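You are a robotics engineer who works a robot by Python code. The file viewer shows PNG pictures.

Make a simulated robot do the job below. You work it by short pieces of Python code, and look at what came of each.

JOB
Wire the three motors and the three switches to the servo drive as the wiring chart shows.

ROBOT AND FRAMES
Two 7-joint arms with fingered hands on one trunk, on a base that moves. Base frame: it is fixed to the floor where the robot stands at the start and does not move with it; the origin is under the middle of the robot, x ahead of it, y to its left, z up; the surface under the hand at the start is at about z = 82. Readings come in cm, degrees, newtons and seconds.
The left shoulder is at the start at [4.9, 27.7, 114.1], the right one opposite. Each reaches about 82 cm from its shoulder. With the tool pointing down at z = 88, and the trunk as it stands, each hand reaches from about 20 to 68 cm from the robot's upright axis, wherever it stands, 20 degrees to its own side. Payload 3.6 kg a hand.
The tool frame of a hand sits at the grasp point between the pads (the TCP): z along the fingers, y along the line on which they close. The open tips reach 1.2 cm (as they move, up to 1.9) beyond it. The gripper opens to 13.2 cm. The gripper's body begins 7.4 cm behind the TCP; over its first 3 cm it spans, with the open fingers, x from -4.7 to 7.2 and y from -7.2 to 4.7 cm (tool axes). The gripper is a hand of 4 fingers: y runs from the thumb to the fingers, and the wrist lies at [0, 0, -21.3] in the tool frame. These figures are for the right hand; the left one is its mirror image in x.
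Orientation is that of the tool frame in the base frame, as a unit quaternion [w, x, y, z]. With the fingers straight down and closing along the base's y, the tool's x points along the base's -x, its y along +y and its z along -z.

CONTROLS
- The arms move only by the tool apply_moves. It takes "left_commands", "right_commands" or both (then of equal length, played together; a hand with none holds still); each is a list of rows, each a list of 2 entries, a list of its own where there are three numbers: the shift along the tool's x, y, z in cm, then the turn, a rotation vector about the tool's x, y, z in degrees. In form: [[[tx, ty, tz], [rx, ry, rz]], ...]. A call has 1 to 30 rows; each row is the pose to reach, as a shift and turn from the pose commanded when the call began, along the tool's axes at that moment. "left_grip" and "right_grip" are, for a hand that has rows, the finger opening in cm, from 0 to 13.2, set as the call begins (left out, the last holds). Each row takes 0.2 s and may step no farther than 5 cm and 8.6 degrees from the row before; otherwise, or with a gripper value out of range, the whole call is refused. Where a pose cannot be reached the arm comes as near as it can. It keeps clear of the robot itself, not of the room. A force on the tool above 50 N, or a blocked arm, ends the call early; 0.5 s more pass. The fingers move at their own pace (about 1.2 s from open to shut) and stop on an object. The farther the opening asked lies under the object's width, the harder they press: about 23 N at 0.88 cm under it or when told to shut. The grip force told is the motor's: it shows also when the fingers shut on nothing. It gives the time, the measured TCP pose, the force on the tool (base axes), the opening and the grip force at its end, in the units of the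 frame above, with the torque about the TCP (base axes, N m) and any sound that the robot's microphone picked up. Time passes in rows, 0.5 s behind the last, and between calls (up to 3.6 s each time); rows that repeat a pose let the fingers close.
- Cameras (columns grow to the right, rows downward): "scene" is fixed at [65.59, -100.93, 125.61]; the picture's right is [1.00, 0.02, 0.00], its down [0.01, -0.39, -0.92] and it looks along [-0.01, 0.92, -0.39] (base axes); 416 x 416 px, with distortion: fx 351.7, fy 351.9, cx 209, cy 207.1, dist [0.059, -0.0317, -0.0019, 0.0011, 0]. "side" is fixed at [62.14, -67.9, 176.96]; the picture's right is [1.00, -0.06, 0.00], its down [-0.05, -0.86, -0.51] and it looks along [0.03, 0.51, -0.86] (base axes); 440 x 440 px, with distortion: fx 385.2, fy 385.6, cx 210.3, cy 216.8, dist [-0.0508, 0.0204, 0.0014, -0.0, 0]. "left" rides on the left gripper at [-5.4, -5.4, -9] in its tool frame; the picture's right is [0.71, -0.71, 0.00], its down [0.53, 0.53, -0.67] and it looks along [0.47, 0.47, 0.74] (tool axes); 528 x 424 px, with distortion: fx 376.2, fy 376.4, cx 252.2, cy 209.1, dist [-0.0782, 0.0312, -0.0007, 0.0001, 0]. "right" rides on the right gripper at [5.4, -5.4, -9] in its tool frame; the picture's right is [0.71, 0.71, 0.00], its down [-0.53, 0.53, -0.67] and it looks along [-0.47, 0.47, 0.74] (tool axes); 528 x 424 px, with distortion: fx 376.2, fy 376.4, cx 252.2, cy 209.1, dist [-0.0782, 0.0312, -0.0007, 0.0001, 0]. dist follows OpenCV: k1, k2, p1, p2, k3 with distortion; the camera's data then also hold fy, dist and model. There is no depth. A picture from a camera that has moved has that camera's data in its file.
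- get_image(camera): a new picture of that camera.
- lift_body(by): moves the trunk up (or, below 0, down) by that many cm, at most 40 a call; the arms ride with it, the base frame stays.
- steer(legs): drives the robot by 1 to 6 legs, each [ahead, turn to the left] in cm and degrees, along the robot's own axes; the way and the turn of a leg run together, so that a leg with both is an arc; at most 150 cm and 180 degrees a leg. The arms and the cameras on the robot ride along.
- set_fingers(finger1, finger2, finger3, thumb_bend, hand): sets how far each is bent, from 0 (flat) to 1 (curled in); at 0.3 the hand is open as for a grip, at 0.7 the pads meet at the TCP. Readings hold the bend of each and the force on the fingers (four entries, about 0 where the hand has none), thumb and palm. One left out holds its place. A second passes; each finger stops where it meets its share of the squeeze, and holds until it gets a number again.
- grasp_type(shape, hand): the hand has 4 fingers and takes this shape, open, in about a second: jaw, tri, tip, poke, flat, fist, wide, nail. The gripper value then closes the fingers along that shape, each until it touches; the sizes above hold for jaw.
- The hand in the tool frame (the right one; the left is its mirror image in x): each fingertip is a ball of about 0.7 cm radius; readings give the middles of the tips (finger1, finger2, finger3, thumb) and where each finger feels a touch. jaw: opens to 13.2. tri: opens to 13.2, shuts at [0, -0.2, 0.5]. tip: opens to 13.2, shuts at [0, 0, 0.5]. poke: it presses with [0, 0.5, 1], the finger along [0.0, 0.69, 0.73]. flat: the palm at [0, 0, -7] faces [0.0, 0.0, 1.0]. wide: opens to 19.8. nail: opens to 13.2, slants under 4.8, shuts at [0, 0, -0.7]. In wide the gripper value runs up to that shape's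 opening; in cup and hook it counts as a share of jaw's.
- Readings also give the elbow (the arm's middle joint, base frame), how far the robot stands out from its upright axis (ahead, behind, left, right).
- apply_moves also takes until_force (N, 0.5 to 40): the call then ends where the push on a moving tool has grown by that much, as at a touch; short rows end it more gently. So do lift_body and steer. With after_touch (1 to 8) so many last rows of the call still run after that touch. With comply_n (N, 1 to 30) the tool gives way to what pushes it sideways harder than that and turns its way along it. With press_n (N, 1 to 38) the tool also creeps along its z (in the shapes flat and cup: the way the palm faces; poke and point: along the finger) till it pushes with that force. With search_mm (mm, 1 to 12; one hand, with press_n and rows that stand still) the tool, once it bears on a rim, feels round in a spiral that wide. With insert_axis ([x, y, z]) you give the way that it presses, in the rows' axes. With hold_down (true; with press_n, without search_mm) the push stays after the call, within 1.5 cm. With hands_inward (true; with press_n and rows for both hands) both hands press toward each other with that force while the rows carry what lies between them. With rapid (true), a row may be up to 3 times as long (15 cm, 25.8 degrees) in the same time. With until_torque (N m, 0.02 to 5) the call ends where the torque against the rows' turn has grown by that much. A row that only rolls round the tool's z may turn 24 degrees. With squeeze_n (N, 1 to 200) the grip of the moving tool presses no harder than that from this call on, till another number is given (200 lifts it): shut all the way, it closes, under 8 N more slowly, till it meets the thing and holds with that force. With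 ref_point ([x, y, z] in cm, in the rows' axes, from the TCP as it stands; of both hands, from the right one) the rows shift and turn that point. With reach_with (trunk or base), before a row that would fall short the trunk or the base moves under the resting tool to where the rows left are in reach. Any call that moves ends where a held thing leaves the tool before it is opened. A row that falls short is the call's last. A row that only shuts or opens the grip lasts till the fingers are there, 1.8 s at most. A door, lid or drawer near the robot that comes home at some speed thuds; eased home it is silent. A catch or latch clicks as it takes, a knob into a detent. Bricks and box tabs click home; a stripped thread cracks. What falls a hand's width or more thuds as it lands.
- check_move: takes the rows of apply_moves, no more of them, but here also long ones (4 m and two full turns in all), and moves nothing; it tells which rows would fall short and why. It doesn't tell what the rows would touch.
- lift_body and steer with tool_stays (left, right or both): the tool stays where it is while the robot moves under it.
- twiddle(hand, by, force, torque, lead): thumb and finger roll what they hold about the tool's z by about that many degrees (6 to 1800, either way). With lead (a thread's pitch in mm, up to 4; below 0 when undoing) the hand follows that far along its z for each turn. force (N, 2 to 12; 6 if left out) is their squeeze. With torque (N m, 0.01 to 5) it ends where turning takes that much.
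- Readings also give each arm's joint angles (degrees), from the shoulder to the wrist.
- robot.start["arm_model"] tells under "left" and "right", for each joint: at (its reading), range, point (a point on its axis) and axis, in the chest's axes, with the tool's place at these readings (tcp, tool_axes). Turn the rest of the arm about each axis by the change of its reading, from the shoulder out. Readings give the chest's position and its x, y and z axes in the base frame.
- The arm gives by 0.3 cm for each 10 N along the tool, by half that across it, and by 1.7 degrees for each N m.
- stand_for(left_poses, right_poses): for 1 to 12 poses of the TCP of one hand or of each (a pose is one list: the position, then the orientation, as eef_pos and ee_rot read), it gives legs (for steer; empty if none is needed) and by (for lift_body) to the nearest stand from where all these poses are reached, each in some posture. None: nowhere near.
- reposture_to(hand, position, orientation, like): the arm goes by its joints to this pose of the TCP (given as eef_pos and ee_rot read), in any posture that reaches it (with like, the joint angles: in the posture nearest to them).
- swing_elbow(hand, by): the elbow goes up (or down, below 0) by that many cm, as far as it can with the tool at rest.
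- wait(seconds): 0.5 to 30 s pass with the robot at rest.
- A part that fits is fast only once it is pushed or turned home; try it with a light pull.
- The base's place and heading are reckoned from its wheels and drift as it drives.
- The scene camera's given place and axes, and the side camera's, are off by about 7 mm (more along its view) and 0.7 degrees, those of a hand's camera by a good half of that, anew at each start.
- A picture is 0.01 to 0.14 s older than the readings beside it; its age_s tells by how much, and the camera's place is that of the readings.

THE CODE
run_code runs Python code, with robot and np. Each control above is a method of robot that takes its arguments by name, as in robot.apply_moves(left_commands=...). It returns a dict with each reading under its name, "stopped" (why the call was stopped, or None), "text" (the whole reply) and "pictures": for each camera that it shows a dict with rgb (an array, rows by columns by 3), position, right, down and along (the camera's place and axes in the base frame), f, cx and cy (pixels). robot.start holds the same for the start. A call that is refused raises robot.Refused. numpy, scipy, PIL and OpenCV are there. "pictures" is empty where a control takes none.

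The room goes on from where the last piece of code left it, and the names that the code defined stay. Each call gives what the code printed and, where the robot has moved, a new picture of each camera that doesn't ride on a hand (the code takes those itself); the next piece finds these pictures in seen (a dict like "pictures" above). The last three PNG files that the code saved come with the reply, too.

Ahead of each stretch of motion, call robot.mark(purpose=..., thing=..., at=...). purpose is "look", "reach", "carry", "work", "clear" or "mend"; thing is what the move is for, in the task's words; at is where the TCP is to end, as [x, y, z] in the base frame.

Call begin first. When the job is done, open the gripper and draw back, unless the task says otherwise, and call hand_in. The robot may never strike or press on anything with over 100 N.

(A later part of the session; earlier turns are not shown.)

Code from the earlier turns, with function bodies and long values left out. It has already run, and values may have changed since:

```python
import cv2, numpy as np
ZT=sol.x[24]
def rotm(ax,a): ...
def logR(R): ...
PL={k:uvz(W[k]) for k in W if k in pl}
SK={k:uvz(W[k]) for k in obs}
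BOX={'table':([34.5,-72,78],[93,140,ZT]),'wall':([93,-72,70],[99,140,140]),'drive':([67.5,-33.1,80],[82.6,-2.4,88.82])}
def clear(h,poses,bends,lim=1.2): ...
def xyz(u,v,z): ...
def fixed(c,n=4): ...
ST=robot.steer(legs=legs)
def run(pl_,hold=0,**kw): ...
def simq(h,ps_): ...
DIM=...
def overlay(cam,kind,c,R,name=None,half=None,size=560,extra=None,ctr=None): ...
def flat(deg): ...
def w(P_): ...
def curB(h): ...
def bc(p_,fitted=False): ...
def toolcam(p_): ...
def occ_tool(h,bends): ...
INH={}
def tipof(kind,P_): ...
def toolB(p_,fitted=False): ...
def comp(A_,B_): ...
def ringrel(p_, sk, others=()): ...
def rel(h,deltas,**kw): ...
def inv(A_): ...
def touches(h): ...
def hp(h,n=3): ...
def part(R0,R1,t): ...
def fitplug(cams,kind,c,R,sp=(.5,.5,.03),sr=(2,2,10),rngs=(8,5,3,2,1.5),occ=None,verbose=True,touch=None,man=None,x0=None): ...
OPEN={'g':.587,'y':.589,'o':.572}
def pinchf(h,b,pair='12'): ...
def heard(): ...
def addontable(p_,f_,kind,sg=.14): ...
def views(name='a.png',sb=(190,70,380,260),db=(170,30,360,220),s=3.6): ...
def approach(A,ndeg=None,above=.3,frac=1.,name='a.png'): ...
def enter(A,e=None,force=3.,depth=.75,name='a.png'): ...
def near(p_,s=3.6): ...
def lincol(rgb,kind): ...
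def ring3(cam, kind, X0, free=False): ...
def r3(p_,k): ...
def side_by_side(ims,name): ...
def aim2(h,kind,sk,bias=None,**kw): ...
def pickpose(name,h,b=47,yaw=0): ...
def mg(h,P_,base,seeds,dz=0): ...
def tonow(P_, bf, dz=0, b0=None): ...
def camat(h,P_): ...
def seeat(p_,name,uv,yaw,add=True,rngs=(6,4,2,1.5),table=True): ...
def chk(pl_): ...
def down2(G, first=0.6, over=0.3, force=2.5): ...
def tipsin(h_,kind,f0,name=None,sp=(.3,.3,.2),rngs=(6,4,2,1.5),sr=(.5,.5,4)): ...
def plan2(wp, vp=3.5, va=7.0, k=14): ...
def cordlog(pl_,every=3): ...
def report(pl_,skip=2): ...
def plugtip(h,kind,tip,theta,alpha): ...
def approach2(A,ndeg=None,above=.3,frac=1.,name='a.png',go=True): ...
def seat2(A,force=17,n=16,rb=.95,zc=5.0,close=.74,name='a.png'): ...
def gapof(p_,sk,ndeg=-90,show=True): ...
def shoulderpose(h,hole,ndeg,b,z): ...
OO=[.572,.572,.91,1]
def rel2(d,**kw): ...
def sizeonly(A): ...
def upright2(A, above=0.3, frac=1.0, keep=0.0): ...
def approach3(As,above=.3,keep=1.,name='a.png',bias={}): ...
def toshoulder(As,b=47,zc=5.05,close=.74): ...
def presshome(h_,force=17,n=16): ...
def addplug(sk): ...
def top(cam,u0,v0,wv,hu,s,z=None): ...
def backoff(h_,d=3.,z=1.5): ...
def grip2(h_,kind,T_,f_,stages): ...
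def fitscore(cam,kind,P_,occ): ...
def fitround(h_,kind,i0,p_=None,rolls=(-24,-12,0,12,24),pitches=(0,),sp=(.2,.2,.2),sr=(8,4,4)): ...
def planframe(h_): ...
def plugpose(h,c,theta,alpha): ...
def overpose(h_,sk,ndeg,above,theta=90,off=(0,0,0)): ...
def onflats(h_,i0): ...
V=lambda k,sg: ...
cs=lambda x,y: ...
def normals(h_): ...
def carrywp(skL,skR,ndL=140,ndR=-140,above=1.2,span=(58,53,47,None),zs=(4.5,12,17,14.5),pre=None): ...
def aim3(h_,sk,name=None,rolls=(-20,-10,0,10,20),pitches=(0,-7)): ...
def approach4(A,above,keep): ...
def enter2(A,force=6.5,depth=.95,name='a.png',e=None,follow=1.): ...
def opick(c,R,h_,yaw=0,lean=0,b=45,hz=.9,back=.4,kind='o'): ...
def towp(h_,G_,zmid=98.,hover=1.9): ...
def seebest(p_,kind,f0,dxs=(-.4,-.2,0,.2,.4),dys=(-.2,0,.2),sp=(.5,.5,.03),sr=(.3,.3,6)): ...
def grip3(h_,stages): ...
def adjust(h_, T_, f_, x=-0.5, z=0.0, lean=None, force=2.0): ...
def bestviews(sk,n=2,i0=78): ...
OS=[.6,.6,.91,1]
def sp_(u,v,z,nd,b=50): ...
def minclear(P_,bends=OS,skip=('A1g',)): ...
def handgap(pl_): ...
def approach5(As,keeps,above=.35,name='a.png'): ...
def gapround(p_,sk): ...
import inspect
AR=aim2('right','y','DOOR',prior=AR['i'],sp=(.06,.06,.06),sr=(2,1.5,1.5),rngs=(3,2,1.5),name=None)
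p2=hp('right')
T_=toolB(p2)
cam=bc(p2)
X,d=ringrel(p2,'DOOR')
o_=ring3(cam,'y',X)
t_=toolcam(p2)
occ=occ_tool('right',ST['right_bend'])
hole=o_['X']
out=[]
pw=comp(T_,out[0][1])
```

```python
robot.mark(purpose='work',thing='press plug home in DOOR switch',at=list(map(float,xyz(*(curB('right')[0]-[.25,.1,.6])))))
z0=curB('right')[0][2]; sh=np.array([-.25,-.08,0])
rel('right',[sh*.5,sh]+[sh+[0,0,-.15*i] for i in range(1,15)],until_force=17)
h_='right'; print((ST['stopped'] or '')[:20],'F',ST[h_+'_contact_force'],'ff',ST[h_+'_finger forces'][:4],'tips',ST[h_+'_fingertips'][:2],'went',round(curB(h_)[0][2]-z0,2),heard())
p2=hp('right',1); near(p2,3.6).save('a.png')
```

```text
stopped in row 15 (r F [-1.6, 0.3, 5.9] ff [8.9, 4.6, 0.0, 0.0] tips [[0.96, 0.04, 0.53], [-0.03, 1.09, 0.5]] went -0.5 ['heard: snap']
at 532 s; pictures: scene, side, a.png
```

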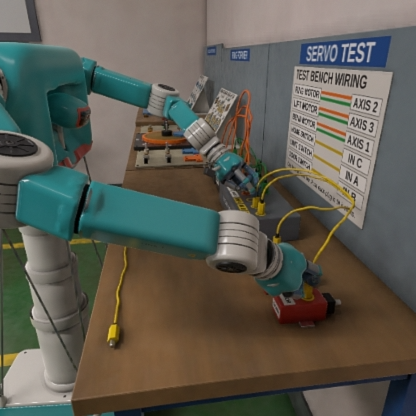

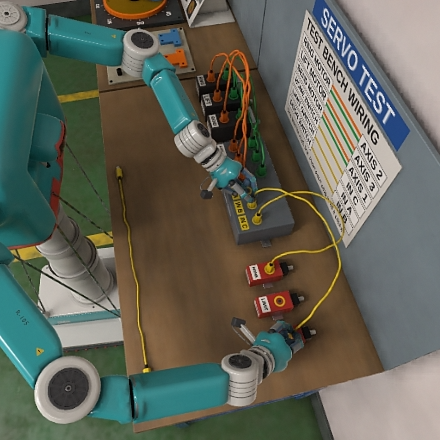

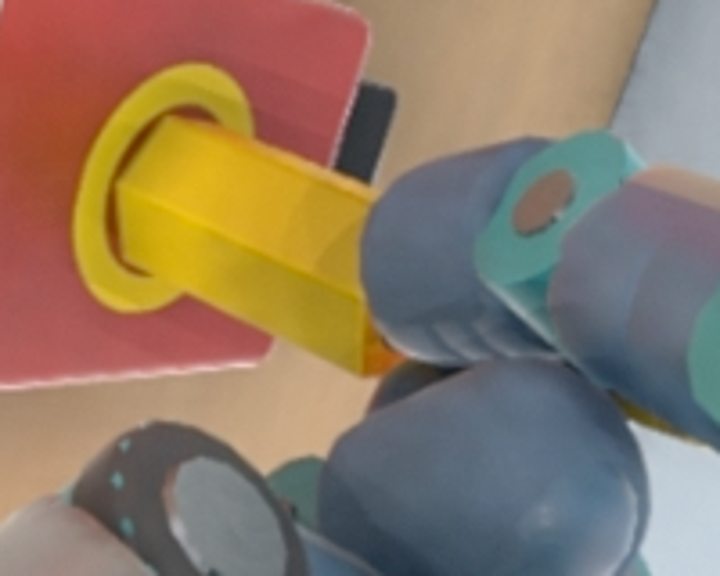

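```python
addplug('DOOR')
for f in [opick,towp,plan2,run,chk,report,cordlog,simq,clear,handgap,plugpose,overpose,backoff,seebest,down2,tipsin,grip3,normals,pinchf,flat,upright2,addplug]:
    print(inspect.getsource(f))
print(PL['Y1L'],PL['Y1R'])
```

```text
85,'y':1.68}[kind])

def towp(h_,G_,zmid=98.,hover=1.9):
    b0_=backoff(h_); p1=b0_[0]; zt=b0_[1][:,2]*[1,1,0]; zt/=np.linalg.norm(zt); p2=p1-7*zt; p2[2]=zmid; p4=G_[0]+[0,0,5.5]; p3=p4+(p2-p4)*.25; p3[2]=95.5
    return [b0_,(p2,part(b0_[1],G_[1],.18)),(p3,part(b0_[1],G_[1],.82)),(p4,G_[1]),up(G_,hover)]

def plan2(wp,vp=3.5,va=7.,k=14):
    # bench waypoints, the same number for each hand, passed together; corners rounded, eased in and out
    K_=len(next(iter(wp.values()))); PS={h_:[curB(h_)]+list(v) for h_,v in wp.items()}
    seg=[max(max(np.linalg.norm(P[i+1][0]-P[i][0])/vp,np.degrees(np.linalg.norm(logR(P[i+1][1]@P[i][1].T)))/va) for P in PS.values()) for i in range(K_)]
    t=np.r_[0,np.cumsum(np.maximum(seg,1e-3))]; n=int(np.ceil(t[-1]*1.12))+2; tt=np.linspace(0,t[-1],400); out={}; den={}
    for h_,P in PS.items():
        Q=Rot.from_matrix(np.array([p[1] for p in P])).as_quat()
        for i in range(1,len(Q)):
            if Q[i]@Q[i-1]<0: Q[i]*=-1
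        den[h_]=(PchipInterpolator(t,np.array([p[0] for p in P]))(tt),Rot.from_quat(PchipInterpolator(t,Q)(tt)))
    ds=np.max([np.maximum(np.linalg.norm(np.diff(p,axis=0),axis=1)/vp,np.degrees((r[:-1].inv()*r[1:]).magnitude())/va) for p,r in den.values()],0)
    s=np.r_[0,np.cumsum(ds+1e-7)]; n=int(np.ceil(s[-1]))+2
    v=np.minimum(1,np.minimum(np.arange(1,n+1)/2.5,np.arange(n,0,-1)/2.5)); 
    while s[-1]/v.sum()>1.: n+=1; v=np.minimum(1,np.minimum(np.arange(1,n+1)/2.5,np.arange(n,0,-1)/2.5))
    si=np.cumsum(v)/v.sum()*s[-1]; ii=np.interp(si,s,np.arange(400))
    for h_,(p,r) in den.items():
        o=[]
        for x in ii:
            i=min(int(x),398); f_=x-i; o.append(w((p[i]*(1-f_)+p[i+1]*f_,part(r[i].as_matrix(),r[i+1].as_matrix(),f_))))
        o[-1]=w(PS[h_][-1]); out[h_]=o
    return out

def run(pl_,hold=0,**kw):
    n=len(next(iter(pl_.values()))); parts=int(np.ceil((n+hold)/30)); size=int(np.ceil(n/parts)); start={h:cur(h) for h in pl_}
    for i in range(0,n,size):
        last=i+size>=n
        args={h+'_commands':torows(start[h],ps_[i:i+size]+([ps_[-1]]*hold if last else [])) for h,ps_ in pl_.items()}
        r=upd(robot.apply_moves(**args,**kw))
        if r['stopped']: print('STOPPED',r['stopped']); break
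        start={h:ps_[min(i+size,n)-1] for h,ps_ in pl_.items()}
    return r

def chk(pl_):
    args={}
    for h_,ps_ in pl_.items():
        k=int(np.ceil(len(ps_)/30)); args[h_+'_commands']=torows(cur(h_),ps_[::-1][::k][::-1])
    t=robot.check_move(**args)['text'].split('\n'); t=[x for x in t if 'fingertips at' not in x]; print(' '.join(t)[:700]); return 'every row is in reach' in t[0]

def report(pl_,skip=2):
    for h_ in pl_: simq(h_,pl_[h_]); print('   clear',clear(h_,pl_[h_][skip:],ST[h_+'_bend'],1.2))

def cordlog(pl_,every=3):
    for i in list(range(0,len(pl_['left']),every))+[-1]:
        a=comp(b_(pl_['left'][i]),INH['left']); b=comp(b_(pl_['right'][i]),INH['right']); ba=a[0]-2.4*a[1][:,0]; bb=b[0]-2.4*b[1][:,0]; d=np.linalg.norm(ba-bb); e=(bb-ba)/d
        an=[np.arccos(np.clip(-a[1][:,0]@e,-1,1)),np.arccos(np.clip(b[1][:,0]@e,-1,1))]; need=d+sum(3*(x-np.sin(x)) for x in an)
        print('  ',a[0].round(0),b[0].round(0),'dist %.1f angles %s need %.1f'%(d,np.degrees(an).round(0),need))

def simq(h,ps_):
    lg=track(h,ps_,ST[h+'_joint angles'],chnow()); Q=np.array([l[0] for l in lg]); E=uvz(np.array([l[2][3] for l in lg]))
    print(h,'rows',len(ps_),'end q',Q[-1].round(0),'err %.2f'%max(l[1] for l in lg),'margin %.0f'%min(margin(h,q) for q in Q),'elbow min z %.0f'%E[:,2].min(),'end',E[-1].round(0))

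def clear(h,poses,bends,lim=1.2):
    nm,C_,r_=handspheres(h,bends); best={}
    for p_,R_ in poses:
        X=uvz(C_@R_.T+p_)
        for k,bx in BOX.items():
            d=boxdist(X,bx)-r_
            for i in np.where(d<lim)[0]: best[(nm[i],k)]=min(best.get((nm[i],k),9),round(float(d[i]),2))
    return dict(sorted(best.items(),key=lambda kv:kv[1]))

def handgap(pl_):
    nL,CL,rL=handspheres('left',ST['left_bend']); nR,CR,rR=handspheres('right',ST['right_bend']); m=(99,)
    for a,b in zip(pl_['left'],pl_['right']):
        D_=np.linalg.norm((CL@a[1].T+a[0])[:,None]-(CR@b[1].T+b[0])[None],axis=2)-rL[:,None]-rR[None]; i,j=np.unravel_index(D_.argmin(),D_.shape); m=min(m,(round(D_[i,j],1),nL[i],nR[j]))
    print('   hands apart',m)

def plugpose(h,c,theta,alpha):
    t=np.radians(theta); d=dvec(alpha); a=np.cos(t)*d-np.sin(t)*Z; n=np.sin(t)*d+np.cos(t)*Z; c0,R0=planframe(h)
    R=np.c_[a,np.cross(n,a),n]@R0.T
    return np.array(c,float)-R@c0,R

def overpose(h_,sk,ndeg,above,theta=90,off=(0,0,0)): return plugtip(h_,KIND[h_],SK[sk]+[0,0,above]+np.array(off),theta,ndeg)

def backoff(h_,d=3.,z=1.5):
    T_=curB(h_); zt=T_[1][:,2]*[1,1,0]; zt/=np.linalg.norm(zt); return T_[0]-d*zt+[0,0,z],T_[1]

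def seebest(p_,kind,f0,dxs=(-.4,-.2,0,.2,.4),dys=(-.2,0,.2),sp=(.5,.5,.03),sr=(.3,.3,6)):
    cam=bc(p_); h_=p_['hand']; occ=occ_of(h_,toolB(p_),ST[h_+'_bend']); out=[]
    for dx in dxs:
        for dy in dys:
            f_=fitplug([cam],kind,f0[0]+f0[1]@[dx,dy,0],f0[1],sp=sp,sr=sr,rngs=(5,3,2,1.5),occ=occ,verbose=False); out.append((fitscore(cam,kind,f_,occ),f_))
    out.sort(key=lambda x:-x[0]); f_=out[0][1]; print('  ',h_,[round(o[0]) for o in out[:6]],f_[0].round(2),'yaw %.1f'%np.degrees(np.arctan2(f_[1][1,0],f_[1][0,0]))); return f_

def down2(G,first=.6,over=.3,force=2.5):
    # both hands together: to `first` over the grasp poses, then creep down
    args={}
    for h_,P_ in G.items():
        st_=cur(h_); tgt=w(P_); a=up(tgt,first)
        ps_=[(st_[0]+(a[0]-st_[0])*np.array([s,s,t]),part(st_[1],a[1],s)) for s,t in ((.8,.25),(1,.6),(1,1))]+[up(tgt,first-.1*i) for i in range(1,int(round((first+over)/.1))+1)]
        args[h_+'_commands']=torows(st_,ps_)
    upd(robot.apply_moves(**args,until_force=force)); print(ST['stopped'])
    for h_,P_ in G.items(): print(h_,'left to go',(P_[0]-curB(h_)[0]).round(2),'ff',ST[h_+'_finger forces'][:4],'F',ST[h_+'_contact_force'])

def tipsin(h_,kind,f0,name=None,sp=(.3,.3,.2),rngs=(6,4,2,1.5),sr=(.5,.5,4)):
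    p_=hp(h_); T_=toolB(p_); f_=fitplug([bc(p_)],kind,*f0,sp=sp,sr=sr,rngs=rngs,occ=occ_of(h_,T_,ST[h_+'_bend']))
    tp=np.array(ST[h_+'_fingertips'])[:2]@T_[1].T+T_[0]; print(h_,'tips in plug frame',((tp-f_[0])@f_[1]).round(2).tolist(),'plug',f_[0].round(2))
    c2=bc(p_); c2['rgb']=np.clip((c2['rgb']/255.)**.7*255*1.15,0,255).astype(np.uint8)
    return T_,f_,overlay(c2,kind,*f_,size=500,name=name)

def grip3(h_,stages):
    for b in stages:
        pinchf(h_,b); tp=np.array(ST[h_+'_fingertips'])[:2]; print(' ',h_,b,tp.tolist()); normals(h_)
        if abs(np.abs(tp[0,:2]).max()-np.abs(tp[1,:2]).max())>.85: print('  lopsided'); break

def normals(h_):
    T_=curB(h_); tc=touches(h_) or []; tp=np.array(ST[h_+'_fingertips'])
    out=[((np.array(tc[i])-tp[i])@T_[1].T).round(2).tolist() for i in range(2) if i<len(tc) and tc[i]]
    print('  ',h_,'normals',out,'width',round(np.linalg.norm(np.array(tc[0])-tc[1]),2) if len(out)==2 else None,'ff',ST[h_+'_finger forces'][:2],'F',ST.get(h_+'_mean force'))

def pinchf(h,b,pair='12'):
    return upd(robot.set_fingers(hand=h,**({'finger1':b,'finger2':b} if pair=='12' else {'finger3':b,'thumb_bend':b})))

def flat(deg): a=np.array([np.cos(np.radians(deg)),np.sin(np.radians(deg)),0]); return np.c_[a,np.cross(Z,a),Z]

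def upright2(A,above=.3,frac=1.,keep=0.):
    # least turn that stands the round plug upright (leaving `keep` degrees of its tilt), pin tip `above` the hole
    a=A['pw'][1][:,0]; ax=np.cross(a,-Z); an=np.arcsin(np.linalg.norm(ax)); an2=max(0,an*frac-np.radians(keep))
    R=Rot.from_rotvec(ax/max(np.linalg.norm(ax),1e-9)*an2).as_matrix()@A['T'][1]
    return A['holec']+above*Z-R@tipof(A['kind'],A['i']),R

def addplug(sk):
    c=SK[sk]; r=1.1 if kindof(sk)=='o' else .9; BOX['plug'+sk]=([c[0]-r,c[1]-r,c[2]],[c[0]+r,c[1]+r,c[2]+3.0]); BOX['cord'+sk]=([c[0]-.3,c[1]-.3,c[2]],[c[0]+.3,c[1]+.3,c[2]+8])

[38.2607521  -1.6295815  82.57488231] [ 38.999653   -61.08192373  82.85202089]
at 532 s; pictures: none, as the robot has not moved
```

```python
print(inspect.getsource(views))
views('a.png',(80,180,170,360),(90,150,190,390),4.2)
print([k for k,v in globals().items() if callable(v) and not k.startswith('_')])
```

```text
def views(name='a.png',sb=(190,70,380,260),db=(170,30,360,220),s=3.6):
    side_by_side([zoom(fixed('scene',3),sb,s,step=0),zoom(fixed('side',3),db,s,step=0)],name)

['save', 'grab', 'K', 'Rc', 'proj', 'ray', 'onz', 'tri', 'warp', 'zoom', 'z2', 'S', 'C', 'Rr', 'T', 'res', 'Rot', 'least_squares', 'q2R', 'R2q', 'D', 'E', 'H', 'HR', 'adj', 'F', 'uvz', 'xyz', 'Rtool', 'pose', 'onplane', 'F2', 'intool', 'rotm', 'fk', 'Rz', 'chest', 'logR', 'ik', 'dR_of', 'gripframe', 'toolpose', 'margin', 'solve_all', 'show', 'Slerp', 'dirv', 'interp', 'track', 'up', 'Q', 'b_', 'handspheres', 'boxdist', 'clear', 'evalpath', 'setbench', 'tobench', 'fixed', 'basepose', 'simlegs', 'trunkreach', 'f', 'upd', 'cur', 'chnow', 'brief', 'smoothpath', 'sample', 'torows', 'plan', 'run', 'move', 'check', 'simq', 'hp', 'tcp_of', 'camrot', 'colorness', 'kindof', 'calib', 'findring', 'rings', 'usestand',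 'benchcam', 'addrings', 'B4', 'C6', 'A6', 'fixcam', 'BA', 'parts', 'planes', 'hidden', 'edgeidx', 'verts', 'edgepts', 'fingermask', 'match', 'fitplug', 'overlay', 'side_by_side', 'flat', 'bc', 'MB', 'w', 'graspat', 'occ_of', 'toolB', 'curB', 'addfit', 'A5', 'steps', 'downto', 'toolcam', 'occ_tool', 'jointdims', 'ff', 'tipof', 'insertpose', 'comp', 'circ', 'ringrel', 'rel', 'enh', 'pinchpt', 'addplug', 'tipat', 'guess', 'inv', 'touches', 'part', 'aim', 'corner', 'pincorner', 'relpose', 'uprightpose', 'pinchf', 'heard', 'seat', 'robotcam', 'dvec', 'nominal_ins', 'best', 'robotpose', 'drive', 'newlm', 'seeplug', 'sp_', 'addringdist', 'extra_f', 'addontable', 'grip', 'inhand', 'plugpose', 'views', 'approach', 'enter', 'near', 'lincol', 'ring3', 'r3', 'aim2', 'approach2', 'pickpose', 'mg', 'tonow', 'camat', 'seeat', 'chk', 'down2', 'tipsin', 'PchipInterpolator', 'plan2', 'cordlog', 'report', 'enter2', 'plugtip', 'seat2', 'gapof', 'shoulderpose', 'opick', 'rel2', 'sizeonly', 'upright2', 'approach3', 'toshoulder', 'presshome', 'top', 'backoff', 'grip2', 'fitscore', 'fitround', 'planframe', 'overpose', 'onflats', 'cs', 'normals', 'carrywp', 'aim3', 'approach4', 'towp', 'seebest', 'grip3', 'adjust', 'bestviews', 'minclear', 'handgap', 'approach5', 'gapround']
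at 532 s; pictures: a.png
```

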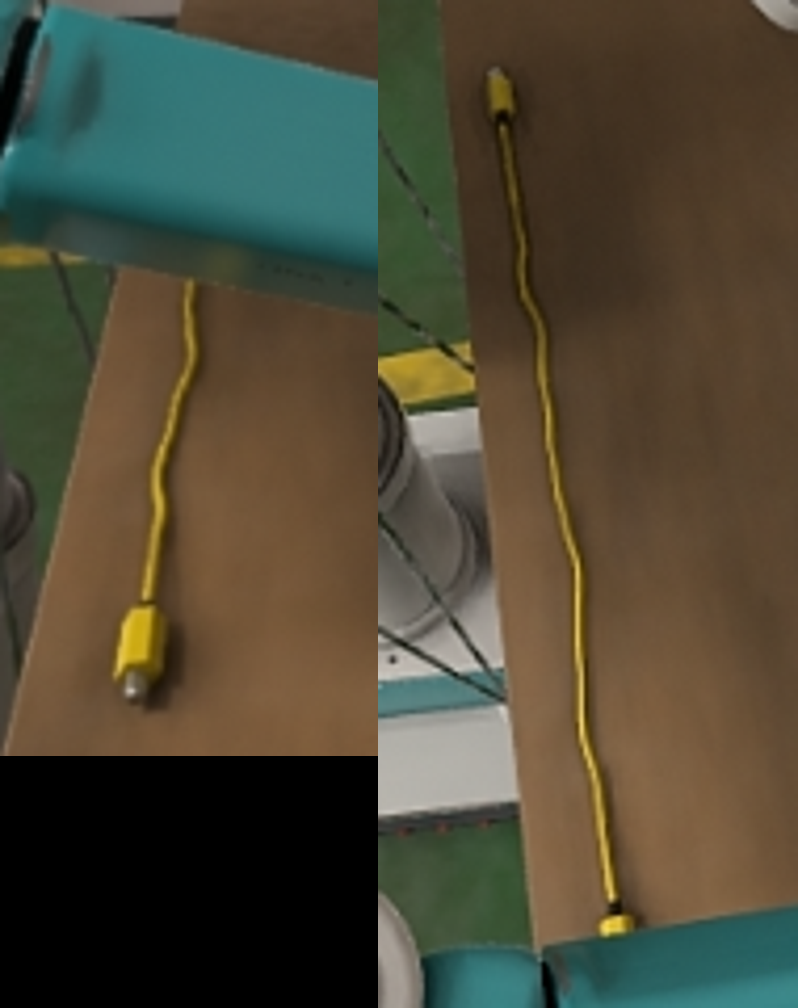

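```python
GR=opick(PL['Y1R'],flat(-90),'right',0,0,hz=.76,kind='y',b=47); GL=opick(PL['Y1L'],flat(90),'left',0,0,hz=.76,kind='y',b=47)
print(GR,GL)
WL=towp('left',GL,zmid=99,hover=1.7); WR=towp('right',GR,zmid=96,hover=1.7)
pl=plan2({'left':WL,'right':WR},vp=4.4,va=8)
for h_ in pl: simq(h_,pl[h_]); print(clear(h_,pl[h_][2:],[.595,.595,.92,1.0],1.2))
handgap(pl); chk(pl)
```

```text
(array([ 38.999653  , -61.50139893,  84.39384602]), array([[-0.70710678,  0.70710678,  0.        ],
       [ 0.51714516,  0.51714516, -0.68199836],
       [-0.48224567, -0.48224567, -0.7313537 ]])) (array([38.2607521 , -1.2101063 , 84.39384602]), array([[ 0.70710678,  0.70710678,  0.        ],
       [ 0.51714516, -0.51714516,  0.68199836],
       [ 0.48224567, -0.48224567, -0.7313537 ]]))
left rows 18 end q [  95.    3. -111.  103.  104.  -89.   74.] err 0.00 margin 23 elbow min z 112 end [ 50.   4. 120.]
{}
right rows 18 end q [  48.   79.  -87.  129.   41. -100.   22.] err 0.00 margin 10 elbow min z 112 end [ 26. -68. 117.]
{}
   hands apart (np.float64(21.6), 'wrist', 'wrist')
every row is in reach
at 532 s; pictures: scene, side
```

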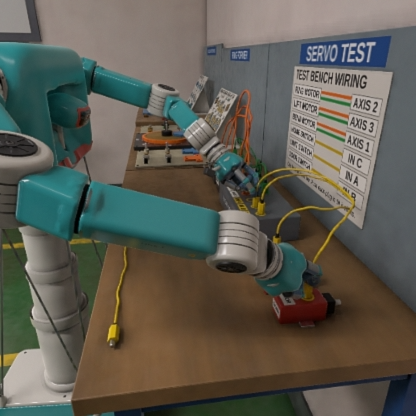

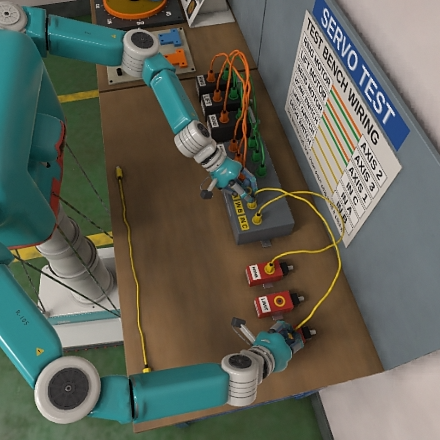

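```python
cs_=fixed('scene',3); cd_=fixed('side',3)
ims=[]
fR0=fitplug([cs_],'y',np.r_[PL['Y1R'][:2],ZT+.745],flat(-90),sp=(.5,.5,.03),sr=(.3,.3,8),rngs=(3,2,1.5)); print(fR0[0].round(2),np.degrees(np.arctan2(fR0[1][1,0],fR0[1][0,0])))
fL0=fitplug([cd_],'y',np.r_[PL['Y1L'][:2],ZT+.745],flat(90),sp=(.5,.5,.03),sr=(.3,.3,8),rngs=(3,2,1.5)); print(fL0[0].round(2),np.degrees(np.arctan2(fL0[1][1,0],fL0[1][0,0])))
side_by_side([overlay(cs_,'y',*fR0,half=20,size=480),overlay(cd_,'y',*fL0,half=20,size=480)],'a.png')
```

```text
  fit y d [ 0.24  0.01 -0.   -0.01 -0.   -0.07] n [(95, 120)] rms 0.40
[ 39.01 -61.32  82.79] -90.07369356294232
  fit y d [-0.58 -0.13 -0.   -0.   -0.01  1.73] n [(102, 114)] rms 0.45
[38.39 -2.21 82.79] 91.73330050974458
at 532 s; pictures: a.png
```

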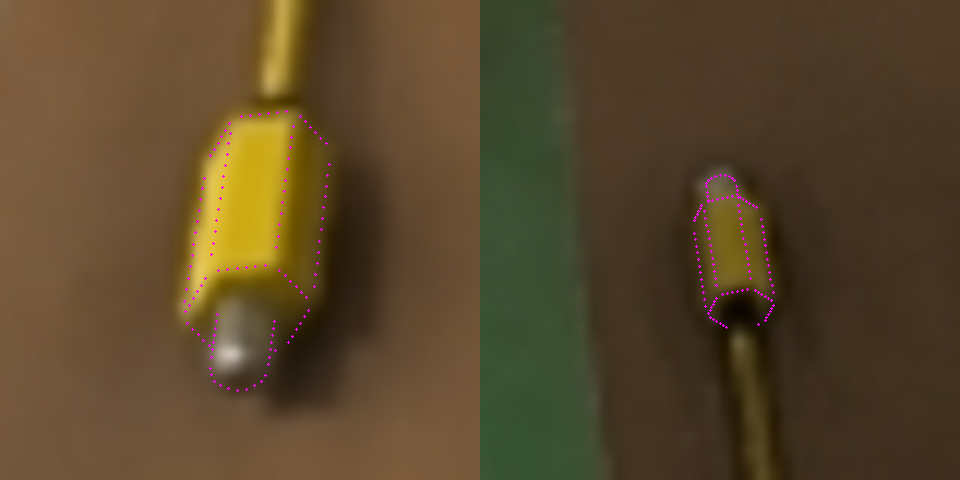

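```python
PL['Y1R']=np.array([39.0,-61.25,ZT+.745]); PL['Y1L']=np.array([38.33,-1.9,ZT+.745])
GR=opick(PL['Y1R'],flat(-90),'right',0,0,hz=.76,kind='y',b=47); GL=opick(PL['Y1L'],flat(90),'left',0,0,hz=.76,kind='y',b=47)
robot.mark(purpose='clear',thing='plugs in IN B and DOOR',at=list(map(float,xyz(*backoff('right')[0]))))
pinchf('left',.595); pinchf('right',.595)
WL=towp('left',GL,zmid=99,hover=1.7); WR=towp('right',GR,zmid=96,hover=1.7)
pl=plan2({'left':WL,'right':WR},vp=4.4,va=8)
if chk(pl):
    robot.mark(purpose='reach',thing='both plugs of the third yellow lead',at=list(map(float,xyz(*GR[0]))))
    r=run(pl,hold=1); print(r['stopped'],heard())
    for h_,W_ in (('left',WL),('right',WR)): print(h_,(curB(h_)[0]-W_[-1][0]).round(2),np.degrees(np.linalg.norm(logR(curB(h_)[1]@W_[-1][1].T))).round(1),ST[h_+'_joint angles'],ST[h_+'_contact_force'])
    pR=hp('right'); pL=hp('left')
    fR=seebest(pR,'y',(PL['Y1R'],flat(-90)),dys=(-.3,0,.3),dxs=(-.5,-.25,0,.25,.5)); fL=seebest(pL,'y',(PL['Y1L'],flat(90)),dys=(-.3,0,.3),dxs=(-.5,-.25,0,.25,.5))
    side_by_side([overlay(bc(pL),'y',*fL,size=520),overlay(bc(pR),'y',*fR,size=520)],'a.png')
```

```text
every row is in reach
None []
left [-0.   -0.01  0.02] 0.2 [89.9, 4.0, -107.6, 102.9, 99.9, -94.7, 75.6] [-0.5, -0.6, 0.9]
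right [ 0.11 -0.1   0.17] 0.3 [49.3, 79.2, -87.5, 128.8, 41.2, -99.5, 21.4] [0.1, 0.1, 0.4]
   right [35, 30, 21, 20, 16, 14] [ 39.05 -60.68  82.79] yaw -89.2
   left [42, 42, 41, 41, 20, 19] [38.47 -1.47 82.8 ] yaw 90.4
at 539 s; pictures: scene, side, a.png
```

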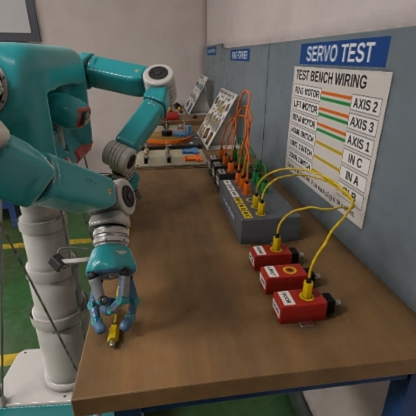

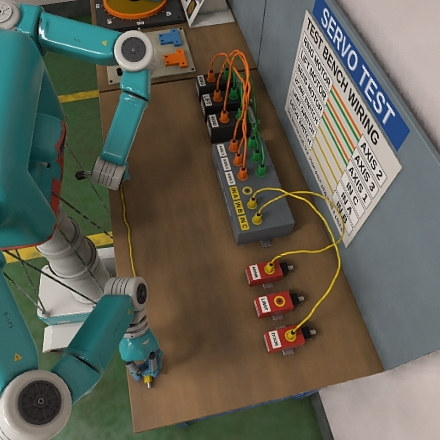

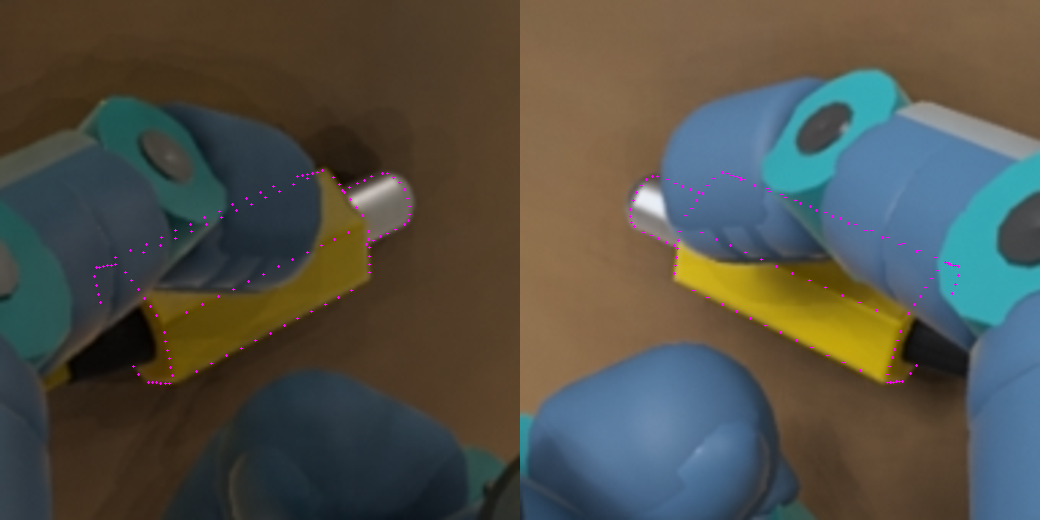

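```python
GR=opick(*fR,'right',0,0,back=.5,hz=.68,kind='y',b=47); GL=opick(*fL,'left',0,0,back=.5,hz=.72,kind='y',b=47)
print(chk({'left':[w(GL)],'right':[w(GR)]}))
robot.mark(purpose='reach',thing='both plugs of the third yellow lead',at=list(map(float,xyz(*GR[0]))))
down2({'left':GL,'right':GR},over=.2,first=.5,force=2.5)
TR,fR2,imR=tipsin('right','y',fR,sr=(4,.5,4)); TL,fL2,imL=tipsin('left','y',fL,sr=(4,.5,4))
side_by_side([imL,imR],'a.png')
```

```text
every row is in reach
True
stopped in row 10 (right hand): the force on the tool changed by as much as was asked; the commanded pose now lies on the row's line, as far along as the tool got
left left to go [0.06 0.2  0.09] ff [1.2, 1.1, 0.0, 0.1] F [-0.4, 0.7, 2.6]
right left to go [ 0.1  -0.03 -0.01] ff [1.1, 1.1, 0.0, 0.0] F [1.6, -0.2, 2.8]
  fit y d [-0.04 -0.02 -0.06 -1.41 -0.05  0.2 ] n [(69, 88)] rms 0.41
right tips in plug frame [[-0.58, -1.79, -0.0], [-0.61, 1.55, 0.13]] plug [ 39.03 -60.64  82.73]
  fit y d [-0.15  0.1  -0.05  0.02 -0.04 -0.01] n [(76, 93)] rms 0.37
left tips in plug frame [[-0.62, 1.67, -0.01], [-0.72, -1.7, -0.04]] plug [38.37 -1.62 82.75]
at 541 s; pictures: scene, side, a.png
```

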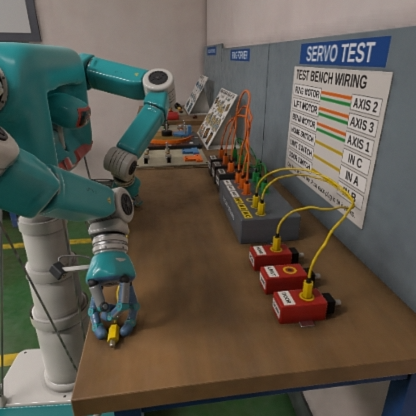

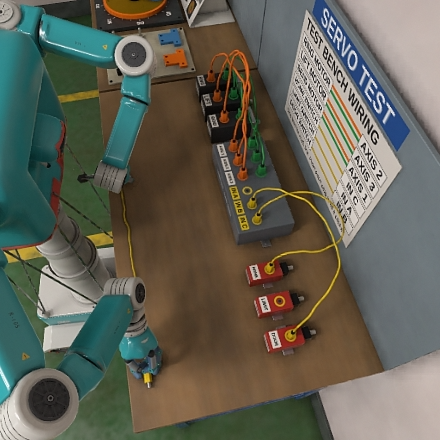

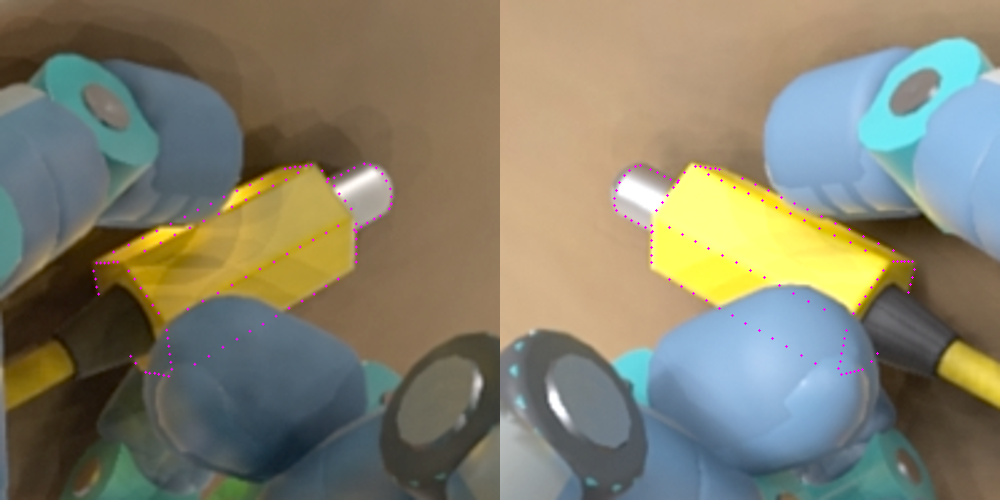

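```python
robot.mark(purpose='reach',thing='pinch both plugs of the third yellow lead',at=list(map(float,xyz(*curB('right')[0]))))
grip3('right',(.70,.85)); grip3('left',(.70,.85))
INH['right'],imR,_=fitround('right','y',comp(inv(TR),fR2),sp=(.3,.3,.25),sr=(8,3,4))
INH['left'],imL,_=fitround('left','y',comp(inv(TL),fL2),sp=(.3,.3,.25),sr=(8,3,4))
side_by_side([imL,imR],'a.png')
```

```text
right 0.7 [[1.88, 0.0, 0.68], [-0.01, 1.95, 0.72]]
   right normals [[0.52, 0.04, -0.09], [-0.59, 0.03, -0.03]] width 1.61 ff [2.3, 2.1] F [0.09, 0.3, 0.85]
  right 0.85 [[1.87, 0.01, 0.8], [-0.02, 1.8, 0.75]]
   right normals [[0.41, -0.08, 0.03], [-0.41, 0.03, -0.12]] width 1.79 ff [6.6, 6.6] F [0.04, 0.38, 0.14]
  left 0.7 [[-1.8, 0.06, 0.79], [-0.02, 2.14, 0.62]]
   left normals [[0.4, -0.03, -0.02], [-0.58, 0.02, -0.04]] width 1.76 ff [2.0, 2.0] F [0.12, -0.19, 0.57]
  left 0.85 [[-1.36, 0.0, 0.75], [0.02, 2.06, 0.77]]
   left normals [[0.4, -0.13, 0.13], [-0.38, 0.18, -0.26]] width 1.8 ff [6.8, 9.3] F [0.23, -0.83, 1.72]
   right scores [(42, -12, 0), (41, 0, 0), (40, 12, 0), (27, 24, 0), (27, -24, 0)]
   touch in plug frame [[-0.31, -0.9, 0.08], [-0.4, 0.9, 0.13]] axis [-0.512 -0.52   0.684] c [0.75 0.8  1.16]
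   left scores [(38, -24, 0), (35, 24, 0), (25, 12, 0), (15, -12, 0), (14, 0, 0)]
   touch in plug frame [[-0.07, 0.42, 0.78], [-0.09, -0.51, -0.76]] axis [ 0.563 -0.524  0.64 ] c [-0.67  1.01  0.9 ]
at 545 s; pictures: scene, side, a.png
```

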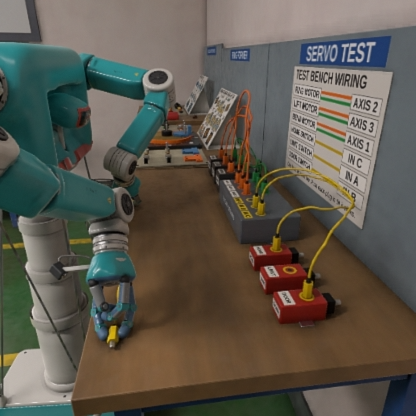

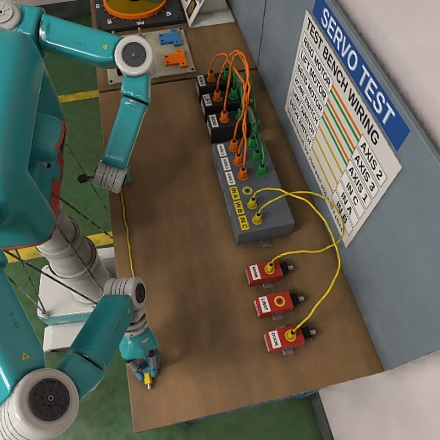

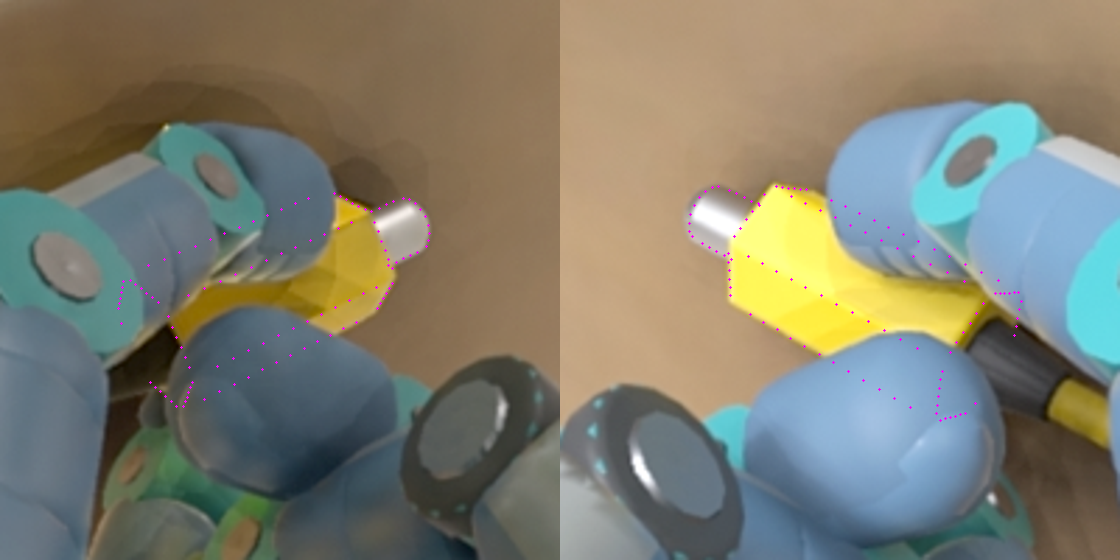

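```python
print(SK['INA'],SK['LIMIT'],SK['INB'],SK['A3o'])
print({k:np.round(v,1).tolist() for k,v in BOX.items()})
for h_ in ('left','right'): print(h_,planframe(h_), comp(curB(h_),planframe(h_)))
```

```text
[ 73.26868222 -20.37915063  88.79460132] [ 73.19363344 -51.61306082  85.83754096] [ 73.26400369 -25.23046905  88.79497093] [ 73.27881775 -15.26558492  88.79413672]
{'table': [[34.5, -72.0, 78.0], [93.1, 140.0, 82.0]], 'wall': [[93.1, -72.0, 70.0], [99.0, 140.0, 140.0]], 'drive': [[67.6, -33.1, 80.0], [82.9, -2.2, 88.8]], 'RING': [[68.3, 22.5, 80.0], [81.4, 29.1, 88.8]], 'RINGfl': [[81.3, 22.2, 80.0], [82.7, 29.4, 89.2]], 'RINGsh': [[82.0, 25.2, 84.9], [85.2, 26.4, 86.1]], 'LIFT': [[68.3, 13.1, 80.0], [81.4, 19.7, 88.8]], 'LIFTfl': [[81.3, 12.8, 80.0], [82.7, 20.0, 89.2]], 'LIFTsh': [[82.0, 15.8, 84.9], [85.2, 17.0, 86.1]], 'BEND': [[68.3, 3.6, 80.0], [81.4, 10.2, 88.8]], 'BENDfl': [[81.3, 3.3, 80.0], [82.7, 10.5, 89.2]], 'BENDsh': [[82.0, 6.3, 84.9], [85.2, 7.5, 86.1]], 'HOME': [[67.6, -45.4, 80.0], [76.2, -40.8, 85.8]], 'HOMEpl': [[76.0, -44.6, 80.0], [79.8, -41.6, 85.3]], 'LIMIT': [[67.6, -53.9, 80.0], [76.2, -49.3, 85.8]], 'LIMITpl': [[76.0, -53.1, 80.0], [79.8, -50.1, 85.3]], 'DOOR': [[67.6, -62.4, 80.0], [76.2, -57.8, 85.8]], 'DOORpl': [[76.0, -61.6, 80.0], [79.8, -58.6, 85.3]], 'plugA3g': [[77.6, -16.3, 88.8], [79.5, -14.6, 91.8]], 'cordA3g': [[78.3, -15.7, 88.8], [78.9, -15.1, 96.8]], 'plugA2g': [[77.6, -11.1, 88.9], [79.5, -9.4, 91.9]], 'cordA2g': [[78.3, -10.5, 88.9], [78.9, -9.9, 96.9]], 'plugRINGg': [[77.7, 25.1, 88.8], [79.6, 26.8, 91.8]], 'cordRINGg': [[78.4, 25.6, 88.8], [79.0, 26.2, 96.8]], 'plugLIFTg': [[77.7, 15.6, 88.8], [79.6, 17.3, 91.8]], 'cordLIFTg': [[78.4, 16.2, 88.8], [79.0, 16.8, 96.8]], 'plugA1g': [[77.7, -5.7, 88.8], [79.6, -4.0, 91.8]],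 'cordA1g': [[78.4, -5.2, 88.8], [79.0, -4.6, 96.8]], 'plugBENDg': [[77.8, 6.3, 88.8], [79.7, 8.0, 91.8]], 'cordBENDg': [[78.4, 6.8, 88.8], [79.0, 7.4, 96.8]], 'plugRINGo': [[72.3, 25.0, 88.8], [74.5, 27.2, 91.8]], 'cordRINGo': [[73.1, 25.8, 88.8], [73.7, 26.4, 96.8]], 'plugA2o': [[72.2, -11.2, 88.8], [74.4, -9.0, 91.8]], 'cordA2o': [[73.0, -10.4, 88.8], [73.6, -9.8, 96.8]], 'plugLIFTo': [[72.2, 15.6, 88.8], [74.4, 17.8, 91.8]], 'cordLIFTo': [[73.0, 16.4, 88.8], [73.6, 17.0, 96.8]], 'plugA3o': [[72.2, -16.4, 88.8], [74.4, -14.2, 91.8]], 'cordA3o': [[73.0, -15.6, 88.8], [73.6, -15.0, 96.8]], 'plugA1o': [[72.2, -6.0, 88.8], [74.4, -3.8, 91.8]], 'cordA1o': [[73.0, -5.2, 88.8], [73.6, -4.6, 96.8]], 'plugBENDo': [[72.2, 6.1, 88.8], [74.4, 8.3, 91.8]], 'cordBENDo': [[73.0, 6.9, 88.8], [73.6, 7.5, 96.8]], 'plugINC': [[72.4, -31.0, 88.8], [74.2, -29.2, 91.8]], 'cordINC': [[73.0, -30.4, 88.8], [73.6, -29.8, 96.8]], 'plugHOME': [[72.3, -43.9, 85.8], [74.1, -42.1, 88.8]], 'cordHOME': [[72.9, -43.3, 85.8], [73.5, -42.7, 93.8]], 'plugINB': [[72.4, -26.1, 88.8], [74.2, -24.3, 91.8]], 'cordINB': [[73.0, -25.5, 88.8], [73.6, -24.9, 96.8]], 'plugDOOR': [[72.3, -61.0, 85.8], [74.1, -59.2, 88.8]], 'cordDOOR': [[72.9, -60.4, 85.8], [73.5, -59.8, 93.8]]}
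left (array([-0.67009541,  1.007274  ,  0.90474147]), array([[ 0.56250138, -0.69200899,  0.45245526],
       [-0.52389484, -0.72167752, -0.45245526],
       [ 0.63962989,  0.01746773, -0.76848453]])) (array([38.65942578, -1.65387554, 82.82758251]), array([[ 0.0282141 , -0.99959417, -0.00393138],
       [ 0.99811597,  0.02838631, -0.05439427],
       [ 0.05448379, -0.00238929,  0.9985118 ]]))
right (array([0.74747251, 0.80187369, 1.15577723]), array([[-0.5117998 , -0.70996736, -0.48374302],
       [-0.5196738 ,  0.70422428, -0.48374302],
       [ 0.68410533,  0.00380899, -0.72937328]])) (array([ 39.02423447, -60.92825291,  82.7263496 ]), array([[ 0.01510062,  0.9998854 , -0.00107244],
       [-0.99986868,  0.01509404, -0.00589852],
       [-0.00588166,  0.00116137,  0.99998203]]))
at 545 s; pictures: none, as the robot has not moved
```

```python
print(OS,OO,OPEN)
for h_,sk,nds in (('left','INA',(145,150,155,160,165,170,175,180,-175)),('right','LIMIT',(-140,-150,-160,-170))):
    for nd in nds:
        ps_=[overpose(h_,sk,nd,a,theta=th) for a in (3.4,1.2,-.6) for th in (90,97)]
        c1=clear(h_,[w(p_) for p_ in ps_],ST[h_+'_bend'],1.5); c1={k:v for k,v in c1.items() if k[1] not in ('drive','LIMIT')}
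        c2=clear(h_,[w(p_) for p_ in ps_[-2:]],OO,1.5); c2={k:v for k,v in c2.items() if k[1] not in ('drive','LIMIT')}
        sp=[shoulderpose(h_,SK[sk],nd,50,z) for z in (4.5,3.5)]
        c3=clear(h_,[w(p_) for p_ in sp],OO,1.5); c3={k:v for k,v in c3.items() if k[1] not in ('drive','LIMIT')}
        c0=clear(h_,[w(p_) for p_ in ps_[-2:]],OO,1.5); c0={k:v for k,v in c0.items() if k[1] in ('drive','LIMIT')}
        print(h_,nd,list(c1.items())[:2],list(c2.items())[:2],list(c3.items())[:2],list(c0.items())[:1])
```

```text
[0.6, 0.6, 0.91, 1] [0.572, 0.572, 0.91, 1] {'g': 0.587, 'y': 0.589, 'o': 0.578}
left 145 [(('f2', 'cordA3o'), -0.35), (('f2', 'plugA3o'), 0.99)] [(('f2', 'cordA3o'), -0.46), (('f2', 'plugA3o'), 1.01)] [(('f2', 'cordA3o'), 0.06), (('f3', 'plugA3o'), 1.07)] [(('f3', 'drive'), 0.64)]
left 150 [(('f2', 'cordA3o'), -0.22), (('f2', 'plugA3o'), 0.95)] [(('f2', 'cordA3o'), -0.37), (('f2', 'plugA3o'), 0.96)] [(('f2', 'cordA3o'), 0.1), (('f3', 'plugA3o'), 1.39)] [(('f3', 'drive'), 0.64)]
left 155 [(('f2', 'cordA3o'), 0.06), (('f2', 'plugA3o'), 0.93)] [(('f2', 'cordA3o'), -0.07), (('f1', 'plugINB'), 0.86)] [(('f2', 'cordA3o'), 0.05), (('f1', 'cordINB'), 1.23)] [(('f3', 'drive'), 0.64)]
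left 160 [(('f2', 'cordA3o'), 0.18), (('f2', 'plugA3o'), 0.92)] [(('f2', 'cordA3o'), 0.04), (('f1', 'plugINB'), 0.78)] [(('f2', 'cordA3o'), 0.05), (('f1', 'cordINB'), 1.06)] [(('f3', 'drive'), 0.64)]
left 165 [(('f2', 'cordA3o'), 0.36), (('f2', 'plugA3o'), 0.93)] [(('f2', 'cordA3o'), 0.22), (('f1', 'plugINB'), 0.72)] [(('f2', 'cordA3o'), 0.09), (('f1', 'cordINB'), 0.94)] [(('f3', 'drive'), 0.64)]
left 170 [(('f2', 'cordA3o'), 0.62), (('f2', 'plugA3o'), 0.95)] [(('f2', 'cordA3o'), 0.48), (('f1', 'plugINB'), 0.68)] [(('f2', 'cordA3o'), 0.26), (('f1', 'cordINB'), 0.82)] [(('f3', 'drive'), 0.64)]
left 175 [(('f2', 'cordA3o'), 0.91), (('f2', 'plugA3o'), 0.99)] [(('f1', 'plugINB'), 0.66), (('f1', 'cordINB'), 0.68)] [(('f2', 'cordA3o'), 0.51), (('f1', 'cordINB'), 0.67)] [(('f3', 'drive'), 0.64)]
left 180 [(('f1', 'plugINB'), 0.98), (('f2', 'plugA3o'), 1.05)] [(('f1', 'cordINB'), 0.49), (('f1', 'plugINB'), 0.65)] [(('f1', 'cordINB'), 0.47), (('f2', 'cordA3o'), 0.71)] [(('f3', 'drive'), 0.64)]
left -175 [(('f1', 'cordINB'), 0.76), (('f1', 'plugINB'), 0.88)] [(('f1', 'cordINB'), 0.28), (('f1', 'plugINB'), 0.63)] [(('f1', 'cordINB'), 0.29), (('f2', 'cordA3o'), 0.93)] [(('f3', 'drive'), 0.64)]
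right -140 [] [] [] []
right -150 [] [] [] []
right -160 [] [] [] []
right -170 [] [] [] [(('f3', 'LIMIT'), 1.32)]
at 545 s; pictures: none, as the robot has not moved
```

```python
cL=comp(curB('left'),INH['left']); cR=comp(curB('right'),INH['right'])
def mkwp():
    WL=[plugpose('left',[39.5,-2.4,87.5],3,90),plugpose('left',[46,-6.5,95],32,116),plugpose('left',[59,-13.5,100],65,152),plugpose('left',[69,-19.6,98.5],87,168),overpose('left','INA',170,3.4,off=(-.6,0,0)),overpose('left','INA',170,1.2)]
    WR=[plugpose('right',[40,-60.3,87.5],3,-90),plugpose('right',[47,-59.5,95],32,-112),plugpose('right',[60,-57.5,99],65,-140),plugpose('right',[69.5,-53,96],87,-150),overpose('right','LIMIT',-150,3.4,off=(-.4,-.2,0)),overpose('right','LIMIT',-150,1.2)]
    return WL,WR
WL,WR=mkwp()
pl=plan2({'left':WL,'right':WR}); report(pl); cordlog(pl); handgap(pl); chk(pl)
```

```text
left rows 23 end q [ 73.  11. -78.  76.  22. -72. 133.] err 0.00 margin 23 elbow min z 111 end [ 50.  11. 111.]
   clear {('f2', 'cordA3o'): 0.62}
right rows 23 end q [ 47.  64. -58.  77. 101. -30.  16.] err 0.00 margin 12 elbow min z 112 end [ 31. -64. 112.]
   clear {}
   [39. -2. 84.] [ 39. -61.  84.] dist 54.1 angles [3. 1.] need 54.1
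   [41. -4. 91.] [ 42. -60.  91.] dist 51.8 angles [14. 12.] need 51.8
   [44. -6. 94.] [ 45. -60.  94.] dist 50.0 angles [32. 31.] need 50.2
   [49. -8. 97.] [ 50. -59.  96.] dist 48.1 angles [50. 48.] need 48.7
   [ 54. -11.  99.] [ 55. -58.  98.] dist 45.7 angles [66. 62.] need 47.1
   [ 60. -14. 100.] [ 61. -57.  99.] dist 42.2 angles [81. 75.] need 44.5
   [ 67. -19.  99.] [ 67. -54.  97.] dist 35.2 angles [92. 83.] need 38.4
   [ 73. -20.  94.] [ 73. -52.  91.] dist 31.5 angles [95. 85.] need 34.9
   [ 73. -20.  93.] [ 73. -52.  90.] dist 31.4 angles [95. 85.] need 34.8
   hands apart (np.float64(18.5), 'cam', 'cam')
every row is in reach
at 545 s; pictures: scene, side
```

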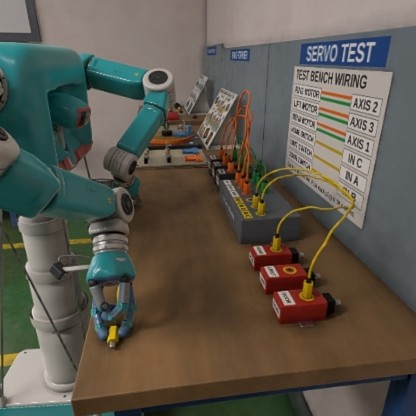

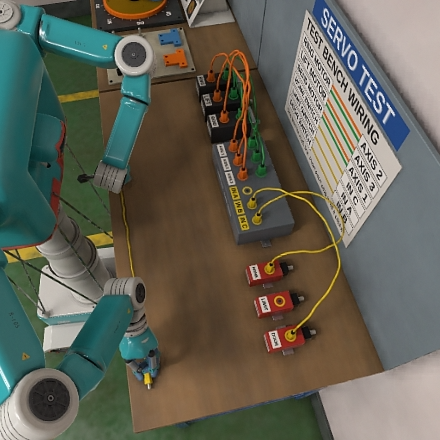

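```python
robot.mark(purpose='carry',thing='third yellow lead to IN A and LIMIT',at=list(map(float,xyz(*WR[-1][0]))))
pl0=plan2({'left':[plugpose('left',[39.0,-2.1,85.6],3,89.5)],'right':[plugpose('right',[39.5,-60.5,85.6],2,-89.5)]},vp=2.5)
r=run(pl0); print(r['stopped'],heard())
for h_ in ('left','right'): print(ST[h_+'_fingertips'][:2]); normals(h_)
iL,imL,_=fitround('left','y',INH['left'],sp=(.3,.3,.25),sr=(8,4,4)); iR,imR,_=fitround('right','y',INH['right'],sp=(.3,.3,.25),sr=(8,4,4))
side_by_side([imL,imR],'a.png')
```

```text
None []
[[-1.36, 0.0, 0.75], [0.02, 2.06, 0.77]]
   left normals [[0.41, -0.07, 0.11], [-0.45, -0.03, -0.17]] width 1.72 ff [5.7, 5.5] F None
[[1.87, 0.01, 0.8], [0.09, 1.86, 0.8]]
   right normals [[0.47, -0.1, 0.07], [-0.3, -0.1, -0.05]] width 1.8 ff [6.1, 6.1] F None
   left scores [(39, 0, 0), (38, -12, 0), (33, 12, 0), (25, -24, 0), (24, 24, 0)]
   touch in plug frame [[-0.01, 0.43, 0.74], [-0.24, -0.5, -0.69]] axis [ 0.582 -0.524  0.622] c [-0.68  1.    0.87]
   right scores [(42, -12, 0), (42, 0, 0), (40, 12, 0), (27, -24, 0), (26, 24, 0)]
   touch in plug frame [[-0.31, -0.9, 0.13], [-0.36, 0.9, 0.11]] axis [-0.514 -0.519  0.682] c [0.76 0.81 1.17]
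at 547 s; pictures: scene, side, a.png
```

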